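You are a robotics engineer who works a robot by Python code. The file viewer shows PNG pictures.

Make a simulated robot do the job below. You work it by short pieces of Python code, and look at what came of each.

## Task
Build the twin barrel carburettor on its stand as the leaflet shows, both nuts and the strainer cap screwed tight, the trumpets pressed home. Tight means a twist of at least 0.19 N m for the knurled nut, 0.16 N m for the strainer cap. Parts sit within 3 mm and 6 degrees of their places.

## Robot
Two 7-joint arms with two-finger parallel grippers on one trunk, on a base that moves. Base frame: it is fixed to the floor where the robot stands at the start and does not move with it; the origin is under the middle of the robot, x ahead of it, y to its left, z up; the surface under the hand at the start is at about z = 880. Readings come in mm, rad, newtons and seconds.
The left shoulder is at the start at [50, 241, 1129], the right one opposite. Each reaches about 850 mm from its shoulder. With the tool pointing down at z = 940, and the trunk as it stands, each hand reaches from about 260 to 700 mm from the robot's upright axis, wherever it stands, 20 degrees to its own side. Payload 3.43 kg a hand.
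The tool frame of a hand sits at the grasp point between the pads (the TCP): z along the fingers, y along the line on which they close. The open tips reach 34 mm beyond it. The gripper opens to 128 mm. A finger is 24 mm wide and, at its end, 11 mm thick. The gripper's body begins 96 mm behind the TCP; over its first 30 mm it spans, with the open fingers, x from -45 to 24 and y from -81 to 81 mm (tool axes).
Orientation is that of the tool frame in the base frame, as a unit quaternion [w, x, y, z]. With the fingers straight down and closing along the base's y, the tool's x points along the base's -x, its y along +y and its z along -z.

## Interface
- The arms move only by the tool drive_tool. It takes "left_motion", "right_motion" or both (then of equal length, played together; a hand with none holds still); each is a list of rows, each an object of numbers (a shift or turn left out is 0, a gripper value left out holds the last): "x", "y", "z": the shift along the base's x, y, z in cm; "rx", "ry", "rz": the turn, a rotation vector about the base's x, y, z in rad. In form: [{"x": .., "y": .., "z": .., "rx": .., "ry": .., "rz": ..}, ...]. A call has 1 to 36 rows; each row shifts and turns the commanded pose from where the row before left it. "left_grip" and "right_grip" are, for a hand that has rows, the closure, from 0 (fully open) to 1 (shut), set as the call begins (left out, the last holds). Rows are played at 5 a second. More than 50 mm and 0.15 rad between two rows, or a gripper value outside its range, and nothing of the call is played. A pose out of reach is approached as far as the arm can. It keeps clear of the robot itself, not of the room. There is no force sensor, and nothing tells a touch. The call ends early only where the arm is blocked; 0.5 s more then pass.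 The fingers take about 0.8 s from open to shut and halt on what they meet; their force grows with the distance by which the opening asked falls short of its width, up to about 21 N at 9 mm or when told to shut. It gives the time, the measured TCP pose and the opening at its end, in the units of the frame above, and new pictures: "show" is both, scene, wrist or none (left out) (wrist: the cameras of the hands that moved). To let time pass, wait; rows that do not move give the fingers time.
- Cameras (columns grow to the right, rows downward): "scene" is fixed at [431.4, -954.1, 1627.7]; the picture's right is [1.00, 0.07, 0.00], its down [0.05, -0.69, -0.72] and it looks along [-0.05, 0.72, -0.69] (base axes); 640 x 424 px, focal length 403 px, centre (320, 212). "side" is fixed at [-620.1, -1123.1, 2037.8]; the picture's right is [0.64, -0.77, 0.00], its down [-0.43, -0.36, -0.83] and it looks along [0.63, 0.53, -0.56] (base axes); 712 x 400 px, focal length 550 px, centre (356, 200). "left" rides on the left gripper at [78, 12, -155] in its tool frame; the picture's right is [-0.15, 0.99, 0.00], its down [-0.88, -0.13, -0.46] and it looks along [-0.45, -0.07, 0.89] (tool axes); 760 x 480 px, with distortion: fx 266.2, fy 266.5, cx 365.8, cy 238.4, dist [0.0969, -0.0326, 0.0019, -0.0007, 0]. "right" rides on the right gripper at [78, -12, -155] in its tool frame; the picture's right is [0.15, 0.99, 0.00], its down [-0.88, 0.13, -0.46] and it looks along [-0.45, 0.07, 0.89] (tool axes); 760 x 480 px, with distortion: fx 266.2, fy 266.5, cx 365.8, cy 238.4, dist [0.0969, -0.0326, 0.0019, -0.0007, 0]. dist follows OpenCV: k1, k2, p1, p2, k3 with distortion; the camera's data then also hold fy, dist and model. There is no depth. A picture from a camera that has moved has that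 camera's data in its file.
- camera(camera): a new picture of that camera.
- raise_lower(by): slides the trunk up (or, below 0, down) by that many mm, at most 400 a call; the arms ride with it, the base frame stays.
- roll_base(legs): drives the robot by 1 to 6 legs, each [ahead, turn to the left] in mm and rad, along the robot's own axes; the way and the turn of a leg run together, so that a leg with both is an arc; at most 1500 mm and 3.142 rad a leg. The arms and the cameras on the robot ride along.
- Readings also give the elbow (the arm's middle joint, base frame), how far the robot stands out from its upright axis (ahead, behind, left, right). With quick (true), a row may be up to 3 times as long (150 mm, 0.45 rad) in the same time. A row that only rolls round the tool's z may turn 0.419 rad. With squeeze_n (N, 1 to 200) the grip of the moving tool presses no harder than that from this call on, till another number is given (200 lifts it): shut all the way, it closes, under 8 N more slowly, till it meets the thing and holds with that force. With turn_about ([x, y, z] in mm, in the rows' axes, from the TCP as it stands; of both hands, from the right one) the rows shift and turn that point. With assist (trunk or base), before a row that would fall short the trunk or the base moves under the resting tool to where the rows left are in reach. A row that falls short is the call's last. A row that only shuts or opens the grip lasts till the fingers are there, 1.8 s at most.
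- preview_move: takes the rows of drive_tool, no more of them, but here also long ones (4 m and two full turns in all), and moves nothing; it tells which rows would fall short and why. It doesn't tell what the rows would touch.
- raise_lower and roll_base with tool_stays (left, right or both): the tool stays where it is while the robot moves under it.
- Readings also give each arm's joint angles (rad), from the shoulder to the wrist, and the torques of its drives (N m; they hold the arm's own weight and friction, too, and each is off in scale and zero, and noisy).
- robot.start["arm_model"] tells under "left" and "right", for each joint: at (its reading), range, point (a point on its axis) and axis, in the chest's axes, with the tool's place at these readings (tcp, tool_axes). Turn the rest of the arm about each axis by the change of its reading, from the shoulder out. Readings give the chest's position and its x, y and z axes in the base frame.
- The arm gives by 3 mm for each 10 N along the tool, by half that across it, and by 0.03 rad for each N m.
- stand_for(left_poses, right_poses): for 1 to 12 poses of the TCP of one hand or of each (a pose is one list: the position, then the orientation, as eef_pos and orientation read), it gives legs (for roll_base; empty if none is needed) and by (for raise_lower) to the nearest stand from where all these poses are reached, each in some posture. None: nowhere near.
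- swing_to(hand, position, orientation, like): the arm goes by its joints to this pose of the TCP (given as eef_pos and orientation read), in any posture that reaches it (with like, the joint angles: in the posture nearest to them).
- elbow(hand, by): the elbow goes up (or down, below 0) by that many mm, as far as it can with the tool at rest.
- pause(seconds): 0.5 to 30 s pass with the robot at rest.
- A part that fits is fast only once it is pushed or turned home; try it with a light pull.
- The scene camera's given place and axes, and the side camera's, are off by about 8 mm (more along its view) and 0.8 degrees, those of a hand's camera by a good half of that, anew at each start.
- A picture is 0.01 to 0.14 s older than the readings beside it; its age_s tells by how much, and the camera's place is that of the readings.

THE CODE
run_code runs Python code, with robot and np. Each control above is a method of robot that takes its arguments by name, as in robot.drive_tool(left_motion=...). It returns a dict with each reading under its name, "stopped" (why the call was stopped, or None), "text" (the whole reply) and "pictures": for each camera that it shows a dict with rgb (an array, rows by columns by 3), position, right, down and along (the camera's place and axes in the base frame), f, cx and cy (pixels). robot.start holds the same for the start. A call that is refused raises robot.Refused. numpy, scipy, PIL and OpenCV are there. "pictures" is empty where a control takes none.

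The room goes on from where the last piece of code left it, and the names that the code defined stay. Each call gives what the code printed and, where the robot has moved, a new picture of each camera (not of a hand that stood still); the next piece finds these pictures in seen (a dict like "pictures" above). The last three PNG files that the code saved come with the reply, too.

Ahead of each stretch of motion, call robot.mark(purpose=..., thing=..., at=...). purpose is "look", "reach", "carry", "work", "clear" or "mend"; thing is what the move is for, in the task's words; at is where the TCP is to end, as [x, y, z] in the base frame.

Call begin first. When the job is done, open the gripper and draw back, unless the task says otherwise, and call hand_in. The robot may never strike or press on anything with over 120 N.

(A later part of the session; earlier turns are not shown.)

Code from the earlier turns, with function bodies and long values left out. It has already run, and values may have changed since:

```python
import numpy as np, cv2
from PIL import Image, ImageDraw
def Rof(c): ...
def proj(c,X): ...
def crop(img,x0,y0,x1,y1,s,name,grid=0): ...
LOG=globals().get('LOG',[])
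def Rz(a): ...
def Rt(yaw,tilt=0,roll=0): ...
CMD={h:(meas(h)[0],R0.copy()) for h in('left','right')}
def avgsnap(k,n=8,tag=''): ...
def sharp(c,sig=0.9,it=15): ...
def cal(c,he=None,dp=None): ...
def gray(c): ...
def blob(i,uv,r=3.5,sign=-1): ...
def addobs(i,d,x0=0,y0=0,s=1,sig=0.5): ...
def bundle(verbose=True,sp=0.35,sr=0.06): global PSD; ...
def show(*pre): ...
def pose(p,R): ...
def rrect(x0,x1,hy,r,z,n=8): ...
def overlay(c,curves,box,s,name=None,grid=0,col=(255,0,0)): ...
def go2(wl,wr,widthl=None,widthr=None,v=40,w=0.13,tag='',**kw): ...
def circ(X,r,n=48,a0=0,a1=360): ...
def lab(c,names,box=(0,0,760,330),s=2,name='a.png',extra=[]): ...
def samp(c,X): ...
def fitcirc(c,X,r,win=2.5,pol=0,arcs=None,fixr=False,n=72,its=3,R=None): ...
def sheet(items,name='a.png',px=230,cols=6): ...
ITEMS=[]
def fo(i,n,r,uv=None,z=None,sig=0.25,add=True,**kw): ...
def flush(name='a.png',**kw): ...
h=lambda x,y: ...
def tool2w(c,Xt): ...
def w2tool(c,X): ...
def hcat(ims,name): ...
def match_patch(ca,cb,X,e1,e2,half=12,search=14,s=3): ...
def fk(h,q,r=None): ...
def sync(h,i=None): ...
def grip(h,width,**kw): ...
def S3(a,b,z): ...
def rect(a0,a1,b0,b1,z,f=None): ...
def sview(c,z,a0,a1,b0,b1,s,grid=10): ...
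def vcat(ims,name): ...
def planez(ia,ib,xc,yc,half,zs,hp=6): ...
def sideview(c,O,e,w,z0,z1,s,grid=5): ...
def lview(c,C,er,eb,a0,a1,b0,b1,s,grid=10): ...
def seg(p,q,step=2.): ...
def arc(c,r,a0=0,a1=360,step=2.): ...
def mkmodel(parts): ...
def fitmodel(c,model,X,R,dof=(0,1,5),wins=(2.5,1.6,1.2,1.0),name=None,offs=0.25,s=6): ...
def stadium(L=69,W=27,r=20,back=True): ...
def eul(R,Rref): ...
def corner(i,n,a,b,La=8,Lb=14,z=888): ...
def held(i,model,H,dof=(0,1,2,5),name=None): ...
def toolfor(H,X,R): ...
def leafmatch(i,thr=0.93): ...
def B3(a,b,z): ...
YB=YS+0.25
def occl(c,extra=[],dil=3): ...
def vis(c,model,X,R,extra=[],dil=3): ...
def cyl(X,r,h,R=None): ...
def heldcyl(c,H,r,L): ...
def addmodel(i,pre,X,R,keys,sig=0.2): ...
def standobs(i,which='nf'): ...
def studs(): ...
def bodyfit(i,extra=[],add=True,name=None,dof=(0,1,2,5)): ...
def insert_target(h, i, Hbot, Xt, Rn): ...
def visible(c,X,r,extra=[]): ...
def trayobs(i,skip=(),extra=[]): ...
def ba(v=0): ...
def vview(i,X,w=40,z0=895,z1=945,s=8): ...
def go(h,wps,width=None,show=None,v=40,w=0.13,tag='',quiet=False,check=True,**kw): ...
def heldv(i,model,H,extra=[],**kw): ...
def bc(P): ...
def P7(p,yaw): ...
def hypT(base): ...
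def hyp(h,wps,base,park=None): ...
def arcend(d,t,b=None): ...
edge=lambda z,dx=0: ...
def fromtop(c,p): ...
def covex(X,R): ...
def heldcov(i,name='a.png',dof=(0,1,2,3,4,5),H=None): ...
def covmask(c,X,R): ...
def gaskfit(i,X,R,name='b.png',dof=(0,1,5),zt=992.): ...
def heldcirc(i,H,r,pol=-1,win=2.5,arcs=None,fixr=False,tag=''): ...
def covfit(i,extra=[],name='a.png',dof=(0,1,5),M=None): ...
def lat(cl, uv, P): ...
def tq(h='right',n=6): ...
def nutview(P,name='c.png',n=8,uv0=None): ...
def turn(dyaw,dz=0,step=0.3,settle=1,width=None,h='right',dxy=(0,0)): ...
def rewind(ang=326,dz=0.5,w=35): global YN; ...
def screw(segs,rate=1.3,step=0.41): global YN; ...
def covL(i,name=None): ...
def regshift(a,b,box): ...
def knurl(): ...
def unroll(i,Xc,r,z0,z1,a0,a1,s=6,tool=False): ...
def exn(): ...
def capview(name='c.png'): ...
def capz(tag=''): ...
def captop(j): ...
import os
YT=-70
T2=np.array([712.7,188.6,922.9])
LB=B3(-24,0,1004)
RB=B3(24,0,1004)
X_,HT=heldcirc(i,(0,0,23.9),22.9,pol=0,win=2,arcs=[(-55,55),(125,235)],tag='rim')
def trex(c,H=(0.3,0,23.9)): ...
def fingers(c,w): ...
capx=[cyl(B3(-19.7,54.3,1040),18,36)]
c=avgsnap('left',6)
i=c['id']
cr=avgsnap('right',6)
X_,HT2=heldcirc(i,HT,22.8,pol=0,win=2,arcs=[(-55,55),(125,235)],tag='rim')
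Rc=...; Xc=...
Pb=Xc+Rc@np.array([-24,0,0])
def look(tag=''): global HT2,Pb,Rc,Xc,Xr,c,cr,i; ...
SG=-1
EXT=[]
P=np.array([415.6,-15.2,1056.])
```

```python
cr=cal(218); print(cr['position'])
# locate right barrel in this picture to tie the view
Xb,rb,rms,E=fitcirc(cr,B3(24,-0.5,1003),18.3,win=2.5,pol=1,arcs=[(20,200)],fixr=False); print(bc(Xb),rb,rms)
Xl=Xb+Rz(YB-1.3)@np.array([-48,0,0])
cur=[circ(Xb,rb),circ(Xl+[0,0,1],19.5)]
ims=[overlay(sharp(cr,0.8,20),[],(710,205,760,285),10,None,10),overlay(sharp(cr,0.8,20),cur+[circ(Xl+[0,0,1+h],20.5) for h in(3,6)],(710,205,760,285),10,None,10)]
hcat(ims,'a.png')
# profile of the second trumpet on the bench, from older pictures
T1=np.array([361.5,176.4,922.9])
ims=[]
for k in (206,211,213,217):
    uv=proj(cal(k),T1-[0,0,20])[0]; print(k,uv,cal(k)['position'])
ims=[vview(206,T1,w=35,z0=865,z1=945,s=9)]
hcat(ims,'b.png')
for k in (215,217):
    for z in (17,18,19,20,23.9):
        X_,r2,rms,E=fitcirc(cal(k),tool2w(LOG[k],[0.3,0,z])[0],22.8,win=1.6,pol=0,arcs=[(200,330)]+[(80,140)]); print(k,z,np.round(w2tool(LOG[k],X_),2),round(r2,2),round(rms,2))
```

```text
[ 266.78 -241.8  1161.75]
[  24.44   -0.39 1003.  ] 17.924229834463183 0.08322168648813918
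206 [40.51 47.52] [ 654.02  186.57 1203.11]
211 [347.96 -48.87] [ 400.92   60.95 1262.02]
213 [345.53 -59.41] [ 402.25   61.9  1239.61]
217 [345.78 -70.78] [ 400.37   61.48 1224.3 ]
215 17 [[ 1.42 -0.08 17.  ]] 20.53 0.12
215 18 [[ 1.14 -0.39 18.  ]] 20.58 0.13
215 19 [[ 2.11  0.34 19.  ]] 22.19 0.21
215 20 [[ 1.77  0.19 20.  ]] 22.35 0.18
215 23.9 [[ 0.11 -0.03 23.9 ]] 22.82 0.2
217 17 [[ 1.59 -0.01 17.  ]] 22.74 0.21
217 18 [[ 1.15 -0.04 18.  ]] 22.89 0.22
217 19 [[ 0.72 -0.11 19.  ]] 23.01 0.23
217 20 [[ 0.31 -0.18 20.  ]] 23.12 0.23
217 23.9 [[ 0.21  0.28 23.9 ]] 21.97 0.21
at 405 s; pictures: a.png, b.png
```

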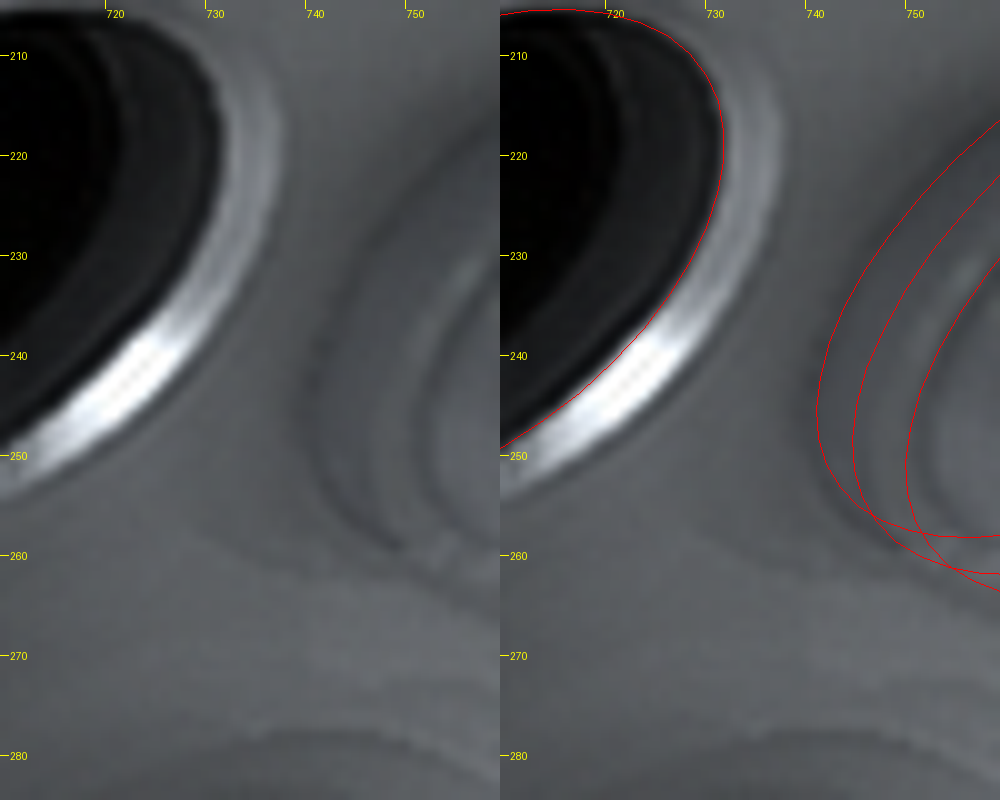

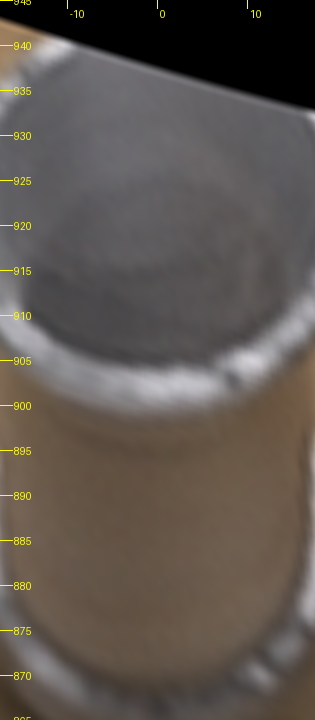

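```python
robot.mark(purpose='work',thing='press the first trumpet home with the fingertips',at=[float(LB[0]),float(LB[1]),1076.])
P=np.array([415.6,-15.2,1056.])
go('left',[(P+[0,0,5],Rt(YT),2.6),(P+[0,0,5.5],Rt(YT)),(P+[0,0,29],Rt(YT),12)],width=52)
c=avgsnap('left',6); i=c['id']; cr=avgsnap('right',6); print(i,cr['id'])
X_,r2,rms,E=fitcirc(cal(i),np.r_[P[:2],1045.4],22.8,win=2,pol=0); print(X_,bc(X_),r2,rms,w2tool(c,X_)); ITEMS.append((cal(i),X_,r2,E,'rim')); flush('a.png',px=400)
overlay(sharp(cal(i)),[],(310,140,420,260),8,'b.png',20)
overlay(sharp(cal(cr['id']),0.8,20),[],(710,205,760,285),10,'c.png',10)
```

```text
left t 406.5 pos [ 416.3  -14.9 1085.6] err [0.7 0.3 0.6] roterr(deg) [-0.23 -0.12 -0.21] w 51.9 stopped None
   q [1.899, 0.496, -1.581, 1.854, 1.885, -1.625, 0.372] tau [14.4, -0.24, 6.21, -2.26, -0.13, 0.03, -0.01] chest [10.5, -4.6, 1207.0]
219 220
[ 415.48  -13.69 1045.4 ] [ -24.92    0.18 1045.4 ] 22.900462982550188 0.2515776212704625 [[ 1.58 -0.48 40.19]]
at 406 s; pictures: scene, left, side, a.png, b.png, c.png
```

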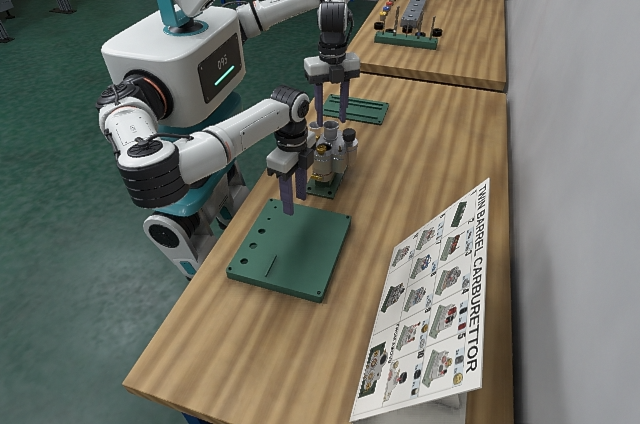

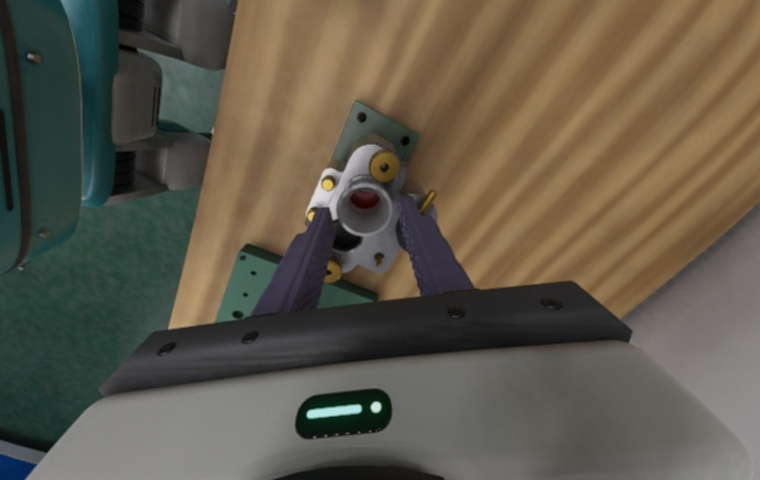

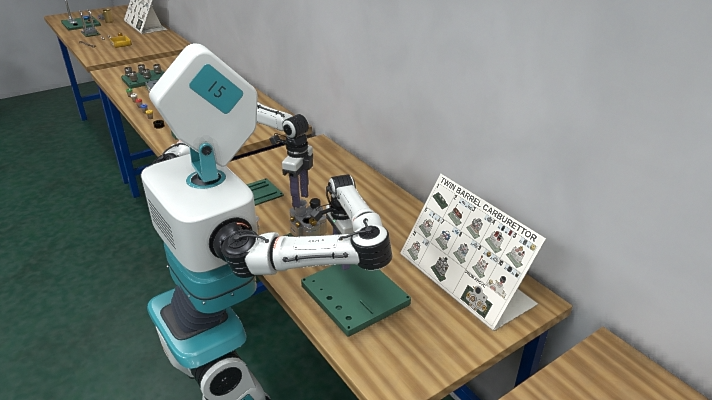

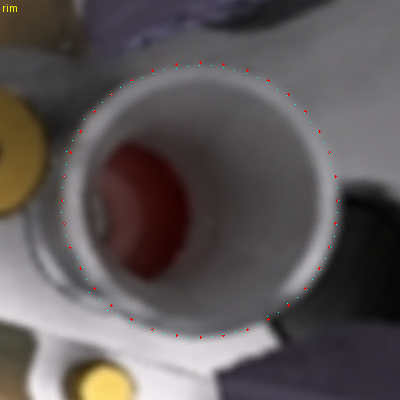

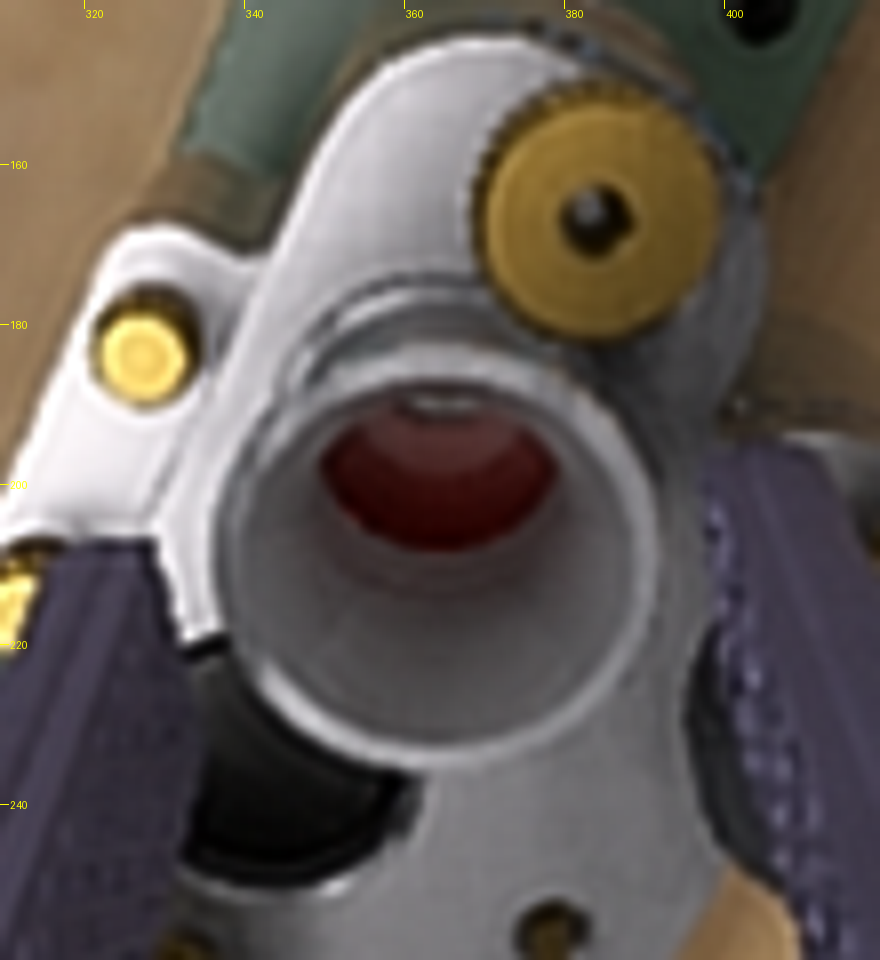

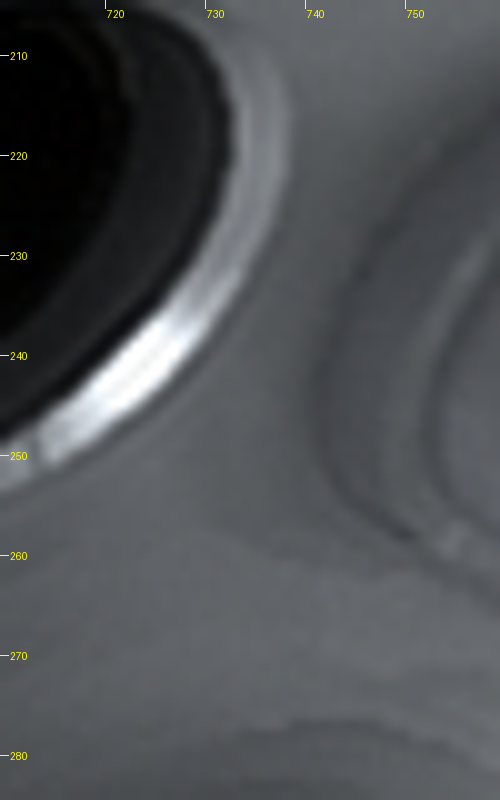

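```python
P=np.array([415.0,-14.7,1085.])
go('left',[(P-[0,0,4],Rt(YT),1.2),(P-[0,0,22],Rt(YT),3.1),(P-[0,0,22],Rt(YT))],width=32)
def look2():
    global i,c,cr
    c=avgsnap('left',6); i=c['id']; cr=avgsnap('right',6); print(i,cr['id'])
    overlay(sharp(cal(i)),[],(310,140,420,260),8,'b.png',20)
    overlay(sharp(cal(cr['id']),0.8,20),[],(710,205,760,285) if SG<0 else (660,190,760,285),10,'c.png',10)
look2()
```

```text
left t 408.7 pos [ 414.3  -16.1 1079.7] err [-0.7 -1.4 16.7] roterr(deg) [-0.13 -0.19 -0.05] w 31.6 stopped None
   q [1.881, 0.497, -1.585, 1.857, 1.869, -1.62, 0.374] tau [2.7, -4.06, -3.17, 0.67, -0.16, 1.19, 0.0] chest [9.0, -3.6, 1207.9]
221 222
at 409 s; pictures: scene, left, side, b.png, c.png
```

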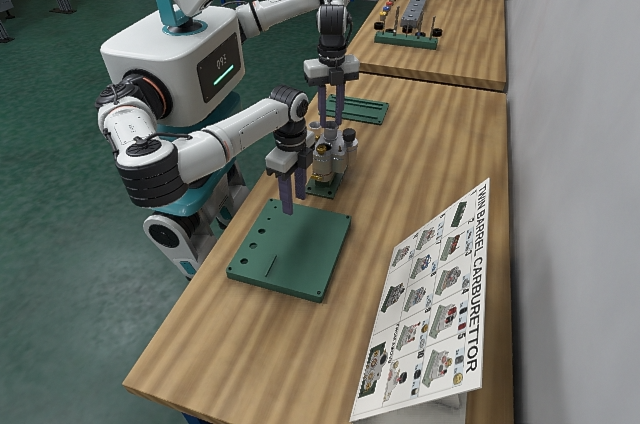

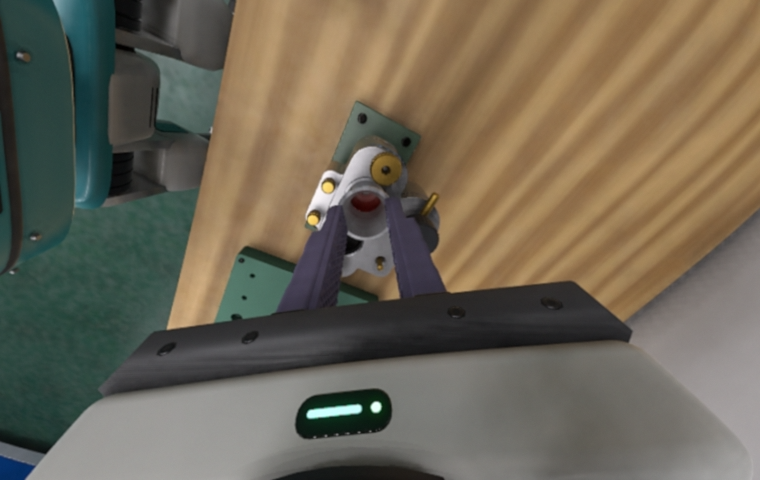

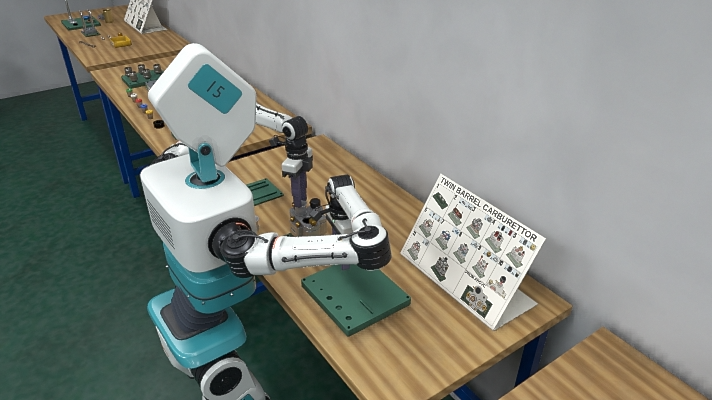

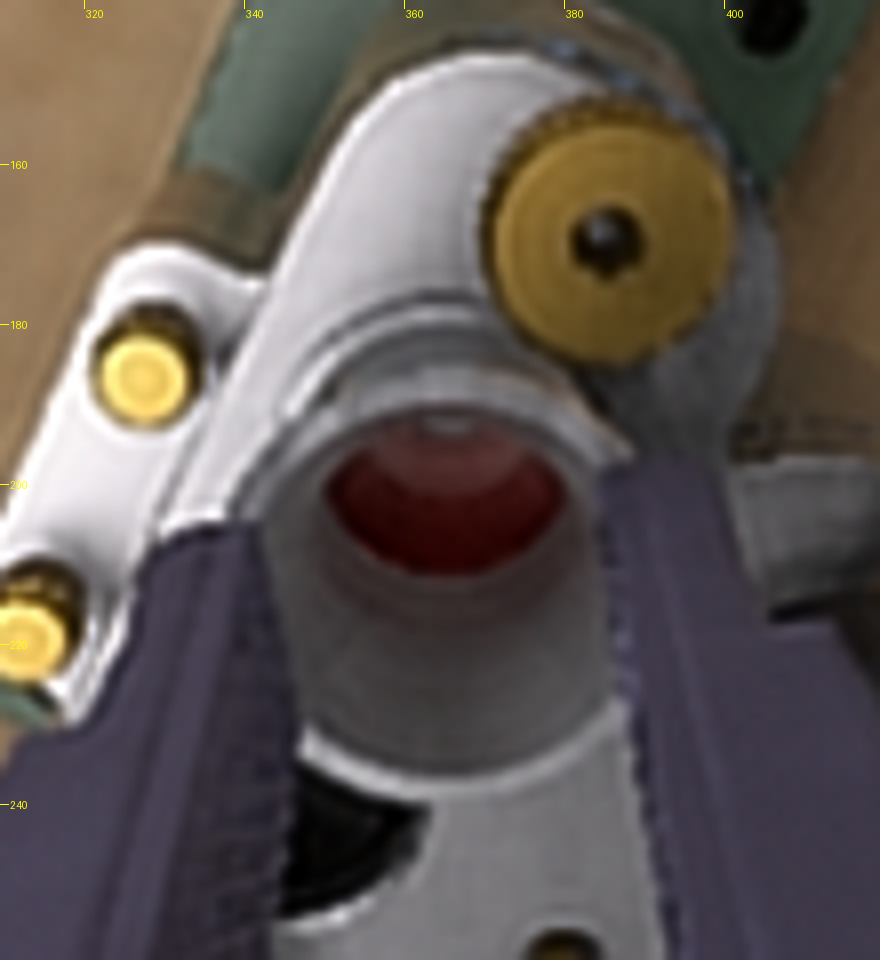

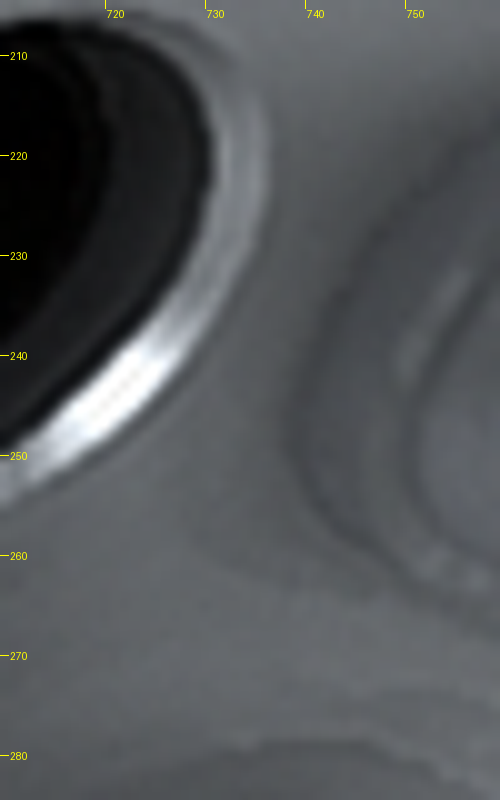

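```python
cands=[]
for k,c_ in enumerate(LOG):
    if c_['name'] not in('left','right'): continue
    try: cc=cal(k)
    except Exception as ex_: continue
    for nm,T in(('tr1',T1),('tr2',T2)):
        if nm=='tr2' and k>208: continue
        Xq=np.array([T[0],T[1],884.]); d=Xq-cc['position']; pc=Rof(cc)@d
        if pc[2]<30 or np.hypot(pc[0],pc[1])/pc[2]>1.7: continue
        uv=proj(cc,Xq)[0]
        if not(15<uv[0]<745 and 15<uv[1]<300): continue
        el=np.degrees(np.arcsin(-d[2]/np.linalg.norm(d))); res=np.linalg.norm(proj(cc,Xq+[0,0,1])[0]-uv)
        cands.append((res,el,k,nm,uv.round(),np.linalg.norm(d).round()))
cands.sort(key=lambda t:-t[0])
for t in cands[:25]: print(t)
print(sorted(os.listdir('/workdir/pics'))[:10],len(os.listdir('/workdir/pics')))
```

```text
(np.float64(1.2668469409018435), np.float64(38.41200263159824), 81, 'tr2', array([642., 257.]), np.float64(332.0))
(np.float64(1.2668469409018435), np.float64(38.41200263159824), 82, 'tr2', array([642., 257.]), np.float64(332.0))
(np.float64(1.1782807034177547), np.float64(53.58877286677466), 20, 'tr2', array([139., 110.]), np.float64(249.0))
(np.float64(1.1231581314758796), np.float64(40.385049276168616), 80, 'tr2', array([625., 245.]), np.float64(342.0))
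(np.float64(1.0983428669002686), np.float64(35.72203776462023), 26, 'tr2', array([688., 244.]), np.float64(449.0))
(np.float64(1.072964478705421), np.float64(41.14318956668909), 84, 'tr2', array([619., 244.]), np.float64(347.0))
(np.float64(1.0361641187146973), np.float64(48.474390280615864), 92, 'tr1', array([63., 27.]), np.float64(424.0))
(np.float64(1.0306952041348194), np.float64(48.45593848076622), 94, 'tr1', array([64., 29.]), np.float64(425.0))
(np.float64(1.029861399991599), np.float64(47.18644145584478), 138, 'tr1', array([56., 48.]), np.float64(433.0))
(np.float64(1.029861399991599), np.float64(47.18644145584478), 139, 'tr1', array([56., 48.]), np.float64(433.0))
(np.float64(1.029774357641627), np.float64(47.177492666848295), 142, 'tr1', array([56., 49.]), np.float64(433.0))
(np.float64(1.025561423000033), np.float64(47.22923428018602), 126, 'tr1', array([58., 51.]), np.float64(432.0))
(np.float64(1.0247422510391353), np.float64(47.293584199400165), 136, 'tr1', array([58., 50.]), np.float64(432.0))
(np.float64(1.0246118072603108), np.float64(47.264975676963026), 130, 'tr1', array([57., 49.]), np.float64(433.0))
(np.float64(1.024383462754576), np.float64(47.27415600809215), 134, 'tr1', array([58., 49.]), np.float64(433.0))
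(np.float64(1.0242260132102061), np.float64(47.24184844788314), 128, 'tr1', array([58., 50.]), np.float64(433.0))
(np.float64(1.0241622110855275), np.float64(47.287666479415996), 133, 'tr1', array([57., 49.]), np.float64(433.0))
(np.float64(1.0240000777655398), np.float64(47.20598941985309), 167, 'tr1', array([58., 51.]), np.float64(433.0))
(np.float64(1.0239186016515132), np.float64(47.32637400887838), 137, 'tr1', array([58., 50.]), np.float64(432.0))
(np.float64(1.0239182116143866), np.float64(47.25195769235958), 127, 'tr1', array([58., 49.]), np.float64(433.0))
(np.float64(1.0238037150182504), np.float64(47.21983435895647), 182, 'tr1', array([58., 51.]), np.float64(433.0))
(np.float64(1.023662612672877), np.float64(47.28466280992568), 132, 'tr1', array([57., 49.]), np.float64(433.0))
(np.float64(1.0236464831535936), np.float64(47.22700848339852), 180, 'tr1', array([58., 51.]), np.float64(433.0))
(np.float64(1.0235664527533772), np.float64(47.2823862869312), 135, 'tr1', array([58., 49.]), np.float64(433.0))
(np.float64(1.0234487345744259), np.float64(47.2385279654212), 171, 'tr1', array([58., 51.]), np.float64(433.0))
[] 0
at 409 s; pictures: none, as the robot has not moved
```

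```python
def zoomat(k,X,half=32,s=9,curves=[],sh=True):
    cc=cal(k); uv=proj(cc,X)[0]; x0=int(uv[0])-half; y0=int(uv[1])-half
    x0=max(0,min(760-2*half,x0)); y0=max(0,min(480-2*half,y0))
    im=overlay(sharp(cc,0.8,12) if sh else cc,curves,(x0,y0,x0+2*half,y0+2*half),s,None,10); ImageDraw.Draw(im).text((4,im.height-14),str(k),fill=(255,255,0)); return im
hcat([zoomat(k,[T2[0],T2[1],900],half=45,s=6) for k in(81,80,20)],'a.png')
hcat([zoomat(k,[T2[0],T2[1],900],half=45,s=6) for k in(26,84)]+[zoomat(206,[T1[0],T1[1],900],half=45,s=6)],'b.png')
hcat([overlay(sharp(cal(k),0.8,12),[],(690,195,760,285),7,None,10) for k in(212,214,222)],'c.png')
```

```text
at 409 s; pictures: a.png, b.png, c.png
```

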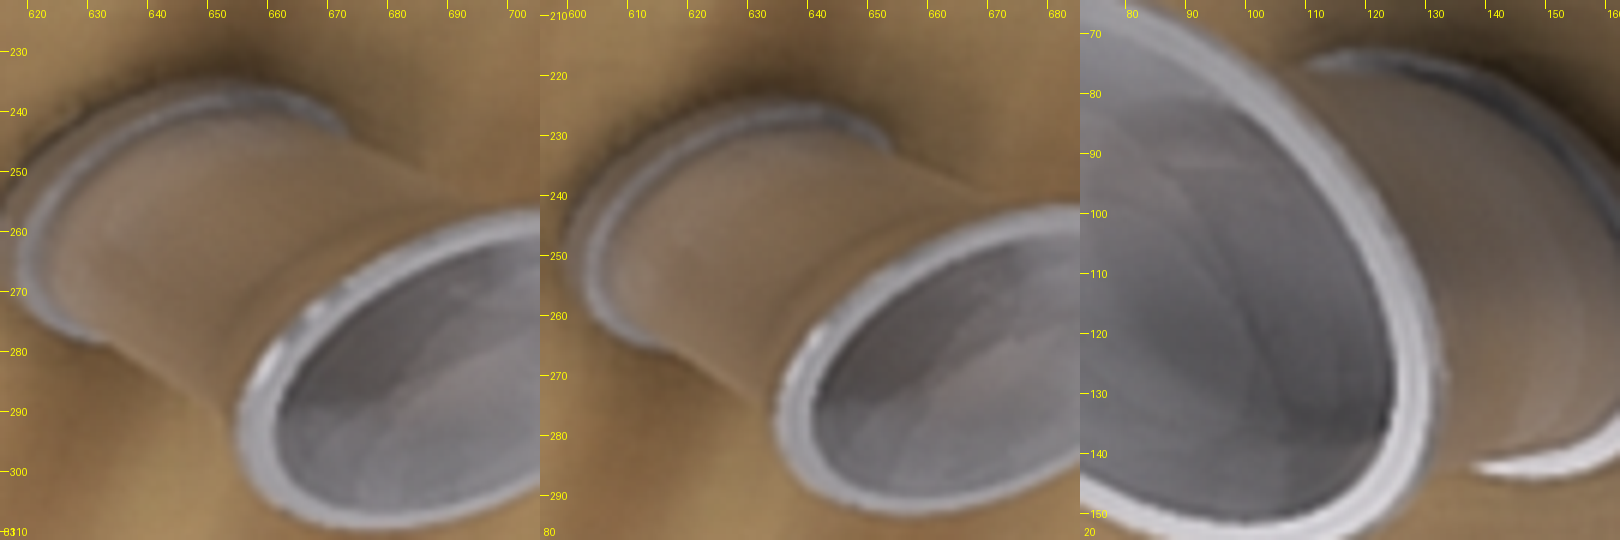

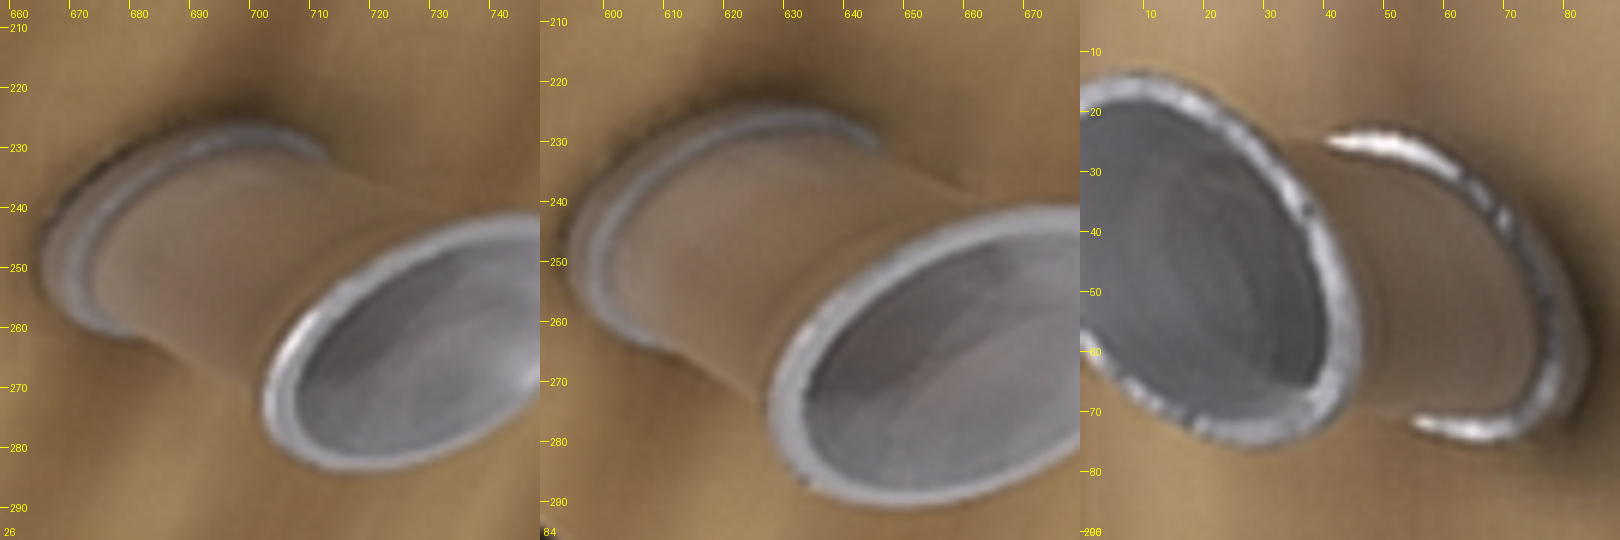

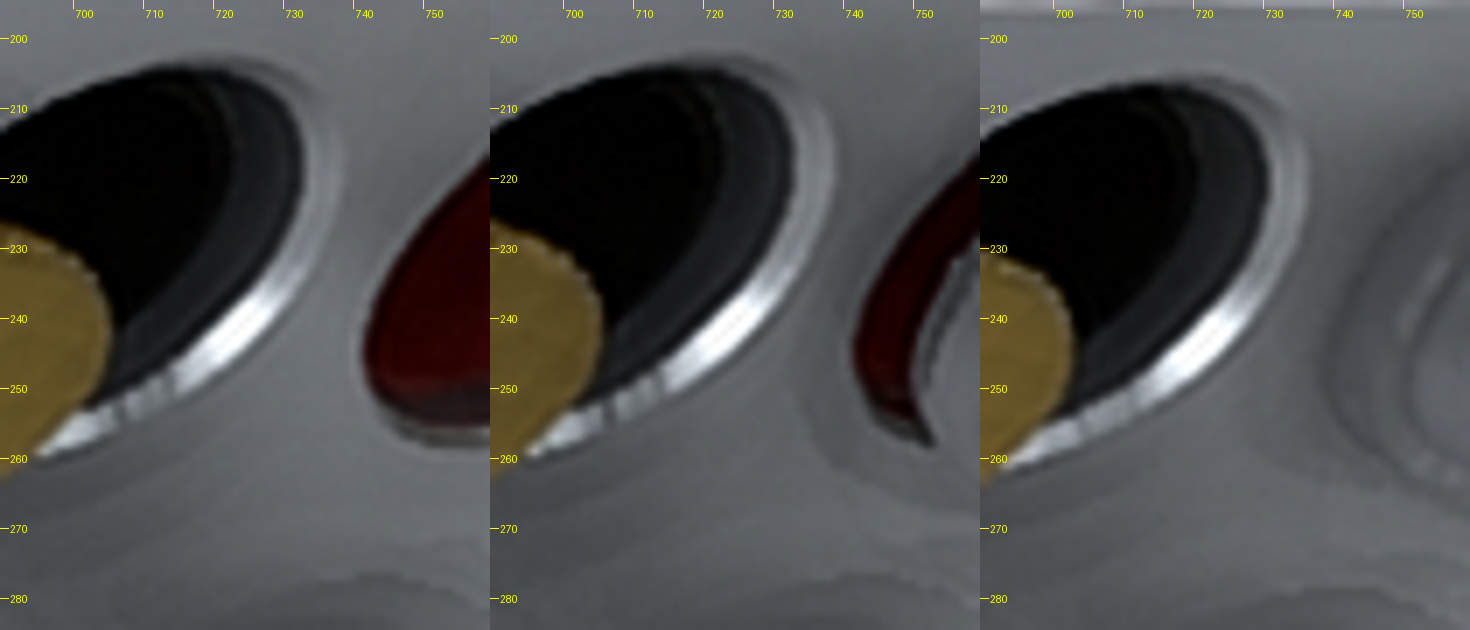

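```python
import matplotlib; matplotlib.use('Agg'); import matplotlib.pyplot as plt
ref=cal(212)
def reg(k,box=(640,150,738,262)):
    a=LOG[212]['f32'].mean(2).astype(np.float32); b_=LOG[k]['f32'].mean(2).astype(np.float32)
    m=np.zeros(a.shape,np.uint8); m[195:262,706:738]=1; m[186:198,700:758]=1
    W=np.eye(2,3,dtype=np.float32)
    cc_,W=cv2.findTransformECC(a,b_,W,cv2.MOTION_TRANSLATION,(3,100,1e-6),m,3); return W
fig,ax=plt.subplots(2,1,figsize=(13,10))
imsr=[]
for k in (212,214,216,218,220,222):
    W=reg(k); print(k,W[:,2])
    im=cv2.warpAffine(sharp(LOG[k],0.8,15)['rgb'].astype(np.float32),W,(760,480),flags=cv2.INTER_CUBIC|cv2.WARP_INVERSE_MAP)
    imsr.append(im); g=im.mean(2); g=g/g[270:275,720:735].mean()
    ax[0].plot(np.arange(728,760),g[243:249,728:760].mean(0),'.-',label=str(k))
    ax[1].plot(np.arange(235,275),g[235:275,754:757].mean(1),'.-',label=str(k))
for a_ in ax: a_.grid(); a_.legend()
plt.savefig('a.png'); plt.close()
hcat([crop(np.clip((im-20)*2,0,255).astype(np.uint8),728,205,760,275,9,'/workdir/tmp.jpg',10) for im in imsr[:5]],'b.png')
```

```text
Traceback (most recent call last):
  File "code200", line 1, in <module>
    import matplotlib; matplotlib.use('Agg'); import matplotlib.pyplot as plt
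    ^^^^^^^^^^^^^^^^^
ModuleNotFoundError: No module named 'matplotlib'
at 409 s; pictures: none, as the robot has not moved
```

```python
def reg(k,k0=212):
    a=LOG[k0]['f32'].mean(2).astype(np.float32); b_=LOG[k]['f32'].mean(2).astype(np.float32)
    m=np.zeros(a.shape,np.uint8); m[195:262,706:738]=1; m[186:198,700:758]=1
    W=np.eye(2,3,dtype=np.float32)
    cc_,W=cv2.findTransformECC(a,b_,W,cv2.MOTION_TRANSLATION,(3,100,1e-6),m,3); return W
imsr=[]
np.set_printoptions(linewidth=220)
print(np.arange(732,760))
for k in (212,214,216,218,220,222):
    W=reg(k)
    im=cv2.warpAffine(sharp(LOG[k],0.8,15)['rgb'].astype(np.float32),W,(760,480),flags=cv2.INTER_CUBIC|cv2.WARP_INVERSE_MAP,borderMode=cv2.BORDER_REPLICATE)
    imsr.append(im); g=im.mean(2); g=100*g/g[270:275,720:735].mean()
    print(k,np.round(W[:,2],1),g[243:249,732:760].mean(0).round().astype(int))
hcat([crop(np.clip((im-20)*2,0,255).astype(np.uint8),728,205,760,275,9,'/workdir/tmp.jpg',10) for im in imsr[:5]],'b.png')
cr=cal(212)
for r_,h in((18,0),(18.3,0),(19.5,0),(20.5,0),(20.5,3),(18,3),(18,6)):
    uv=proj(cr,circ(B3(-23.6,0.5,1004+h),r_,360)); j=uv[:,0].argmin(); uv2=proj(cr,circ(B3(24.4,-0.5,1004+h),r_,360)); print(r_,h,uv[j].round(1),'right barrel far',uv2[uv2[:,0].argmax()].round(1))
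```

```text
[732 733 734 735 736 737 738 739 740 741 742 743 744 745 746 747 748 749 750 751 752 753 754 755 756 757 758 759]
212 [-0.  0.] [115 116 117 116 117 118 116 117 125  95  32  12  16  17  14  15  15  15  15  15  16  16  16  16  17  18  19  20]
214 [-0.1 -0.1] [100  96  93  92  90  89  87  88  94  76  29  10  13  14  12  12   9   9  36  71  66  70  94 104 101 100 100 100]
216 [-2.   1.2] [96 96 97 96 94 92 90 87 83 78 74 77 79 80 81 82 85 90 91 89 81 78 83 92 96 97 98 97]
218 [-1.3  1. ] [ 95  95  96  95  93  92  90  86  81  76  75  78  81  82  83  84  87  91  93  92  86  81  85  94  98  99 101  99]
220 [-0.3 -0.2] [95 96 96 95 93 90 87 84 79 74 71 73 75 77 79 80 82 87 90 90 83 77 80 89 94 95 96 94]
222 [-2.7  2.5] [96 97 98 97 94 91 89 87 82 75 72 74 77 78 79 80 82 86 88 86 82 79 82 92 97 98 99 99]
18 0 [742.8 243.5] right barrel far [732.9 218.4]
18.3 0 [742.3 243.7] right barrel far [733.4 218.1]
19.5 0 [740.2 244.1] right barrel far [735.6 217.2]
20.5 0 [738.6 244.8] right barrel far [737.3 216. ]
20.5 3 [743.8 247.5] right barrel far [742.9 218. ]
18 3 [748.  245.7] right barrel far [738.4 219.9]
18 6 [753.4 248. ] right barrel far [744.1 221.9]
at 409 s; pictures: b.png
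```

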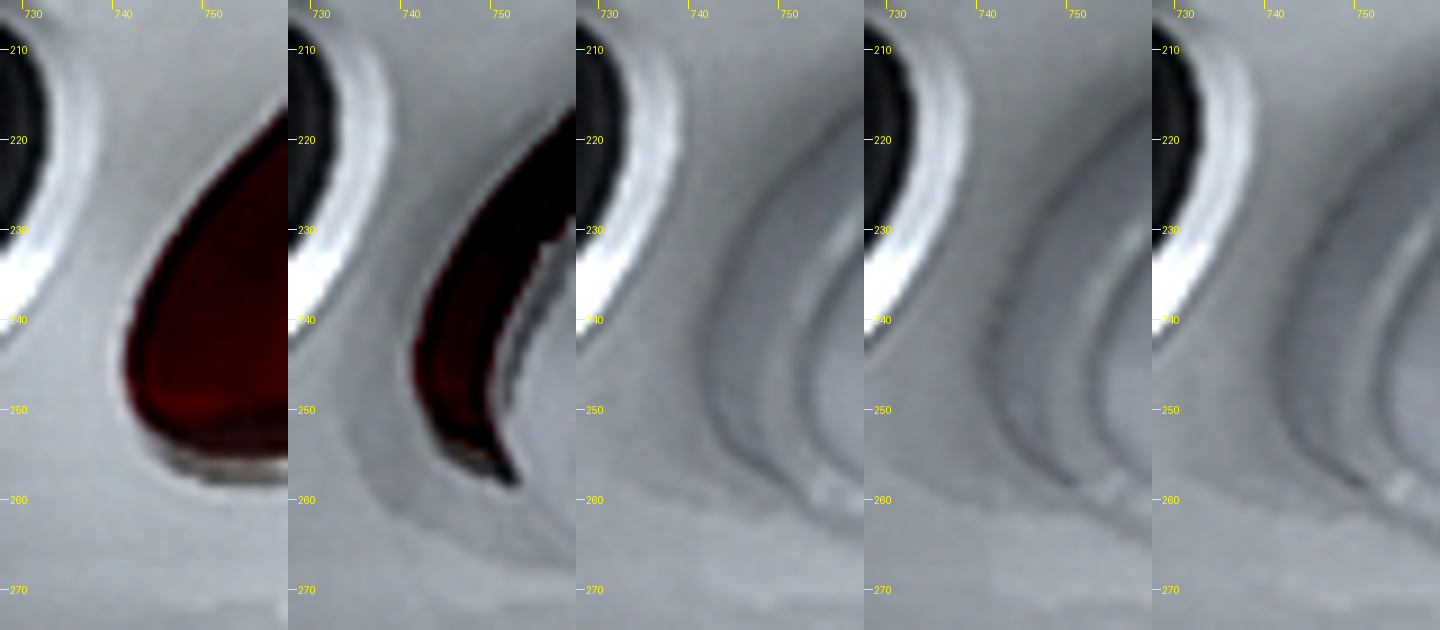

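```python
robot.mark(purpose='work',thing='light pull on the first trumpet',at=[float(LB[0]),float(LB[1]),1074.])
P=np.array([415.3,-14.9,1082.])
go('left',[(P,Rt(YT),10)],quiet=True)
go('left',[(P+[0,0,0.5],Rt(YT)),(P,Rt(YT)),(P-[0,0,2],Rt(YT)),(P-[0,0,13],Rt(YT),6)],width=53)
look2()
X_,r2,rms,E=fitcirc(cal(i),np.r_[P[:2],1045.4],22.8,win=2,pol=0); print(X_,bc(X_),r2,rms,w2tool(c,X_))
```

```text
left t 411.5 pos [ 416.4  -16.1 1069.3] err [ 1.1 -1.2  0.3] roterr(deg) [ 0.23  0.12 -0.05] w 52.6 stopped None
   q [1.881, 0.496, -1.609, 1.866, 1.866, -1.599, 0.375] tau [14.55, -0.6, 6.27, -2.01, -0.11, 0.09, -0.01] chest [10.9, -5.0, 1206.3]
223 224
[ 415.84  -14.64 1045.4 ] [ -24.08    0.77 1045.4 ] 22.719981304987982 0.17496535744117234 [[ 1.44 -0.06 23.91]]
at 411 s; pictures: scene, left, side, b.png, c.png
```

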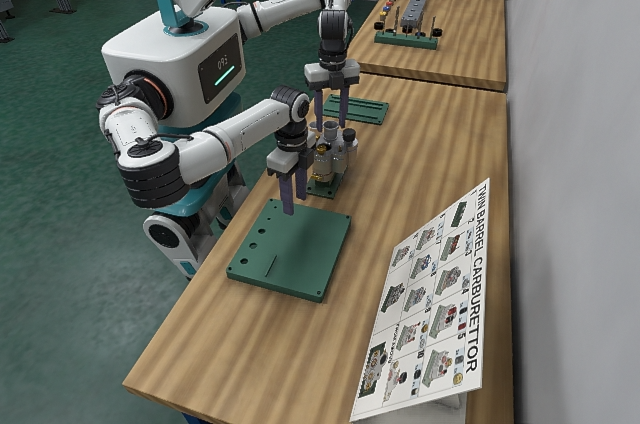

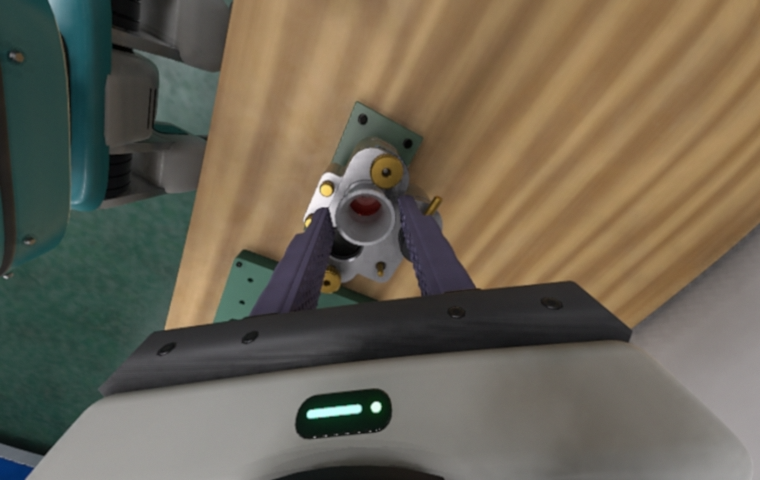

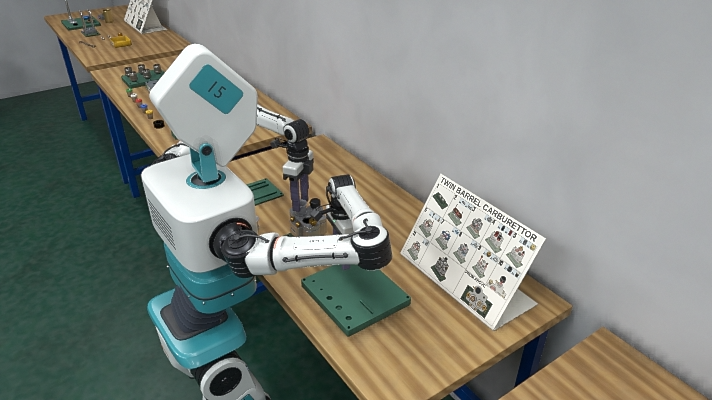

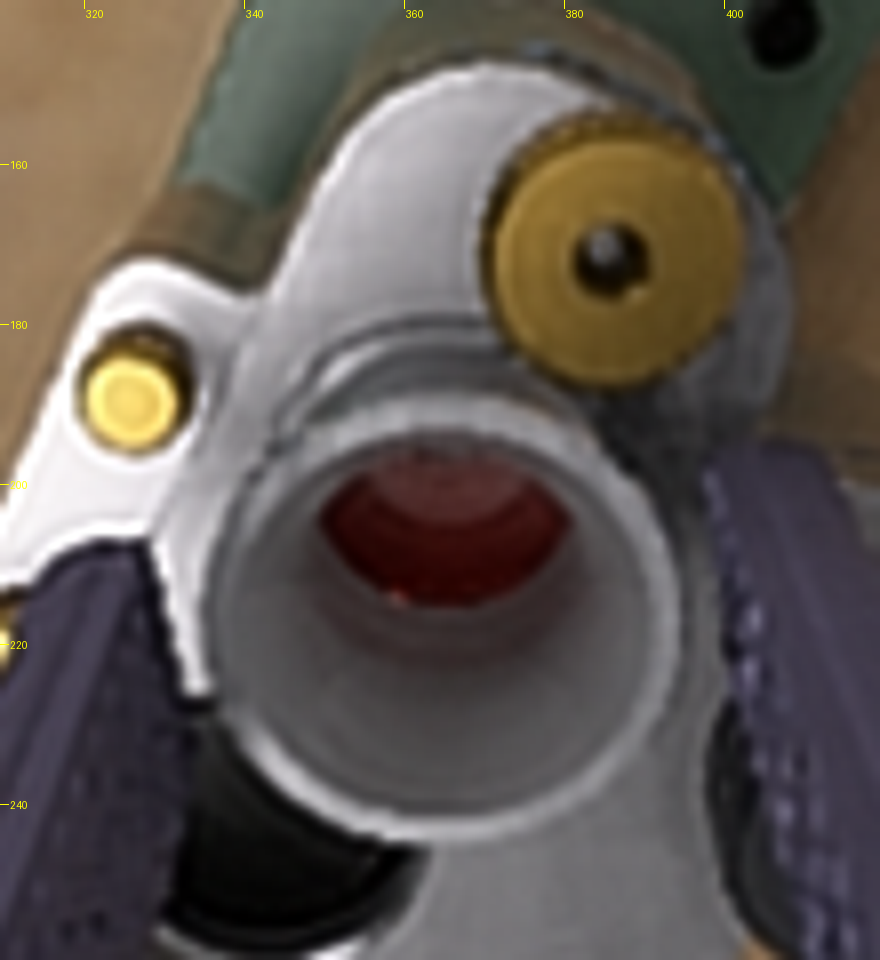

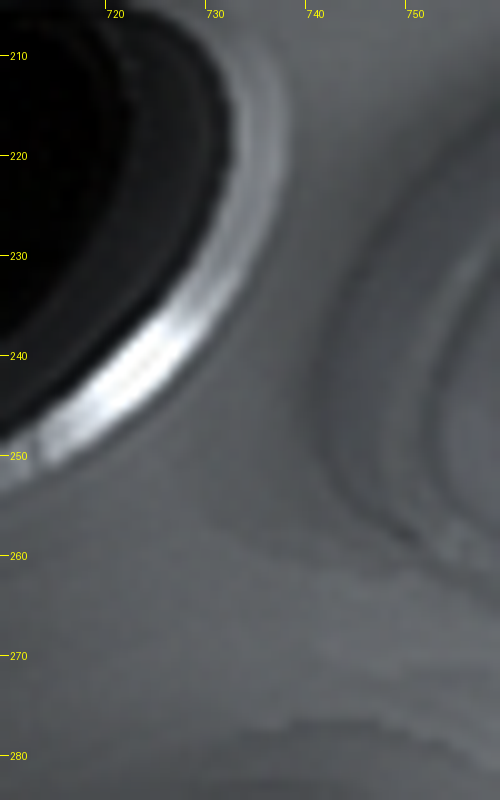

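```python
grip('left',0,squeeze_n=6)
P=CMD['left'][0].copy()
go('left',[(P+[0,0,5],Rt(YT),1.8),(P+[0,0,5],Rt(YT))])
look2()
for k in (224,cr['id']):
    W=reg(k)
    im=cv2.warpAffine(sharp(LOG[k],0.8,15)['rgb'].astype(np.float32),W,(760,480),flags=cv2.INTER_CUBIC|cv2.WARP_INVERSE_MAP,borderMode=cv2.BORDER_REPLICATE)
    g=im.mean(2); g=100*g/g[270:275,720:735].mean()
    print(k,np.round(W[:,2],1),g[243:249,732:760].mean(0).round().astype(int))
```

```text
left t 412.4 pos [ 416.5  -15.9 1069.3] err [ 1.2 -1.   0.3] roterr(deg) [0.23 0.12 0.04] w 45.8 stopped None
   q [1.881, 0.496, -1.609, 1.866, 1.866, -1.599, 0.377] tau [14.47, -1.01, 6.18, -1.84, -0.03, 0.12, 0.01] chest [11.1, -5.0, 1206.3]
left t 413.3 pos [ 416.3  -14.4 1073. ] err [ 1.   0.5 -1. ] roterr(deg) [0.23 0.12 0.04] w 45.7 stopped None
   q [1.885, 0.496, -1.606, 1.862, 1.871, -1.606, 0.377] tau [16.46, -0.53, 8.31, -2.91, -0.14, -0.1, -0.14] chest [11.2, -5.0, 1206.3]
225 226
224 [-0.4 -0.2] [95 96 96 95 94 91 88 84 79 75 73 75 78 79 81 82 85 89 92 91 85 79 82 91 96 97 98 96]
226 [-0.2 -0.3] [96 96 96 95 93 91 88 84 80 75 72 74 77 79 81 82 84 89 91 89 83 78 81 89 94 96 96 94]
at 413 s; pictures: scene, left, side, b.png, c.png
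```

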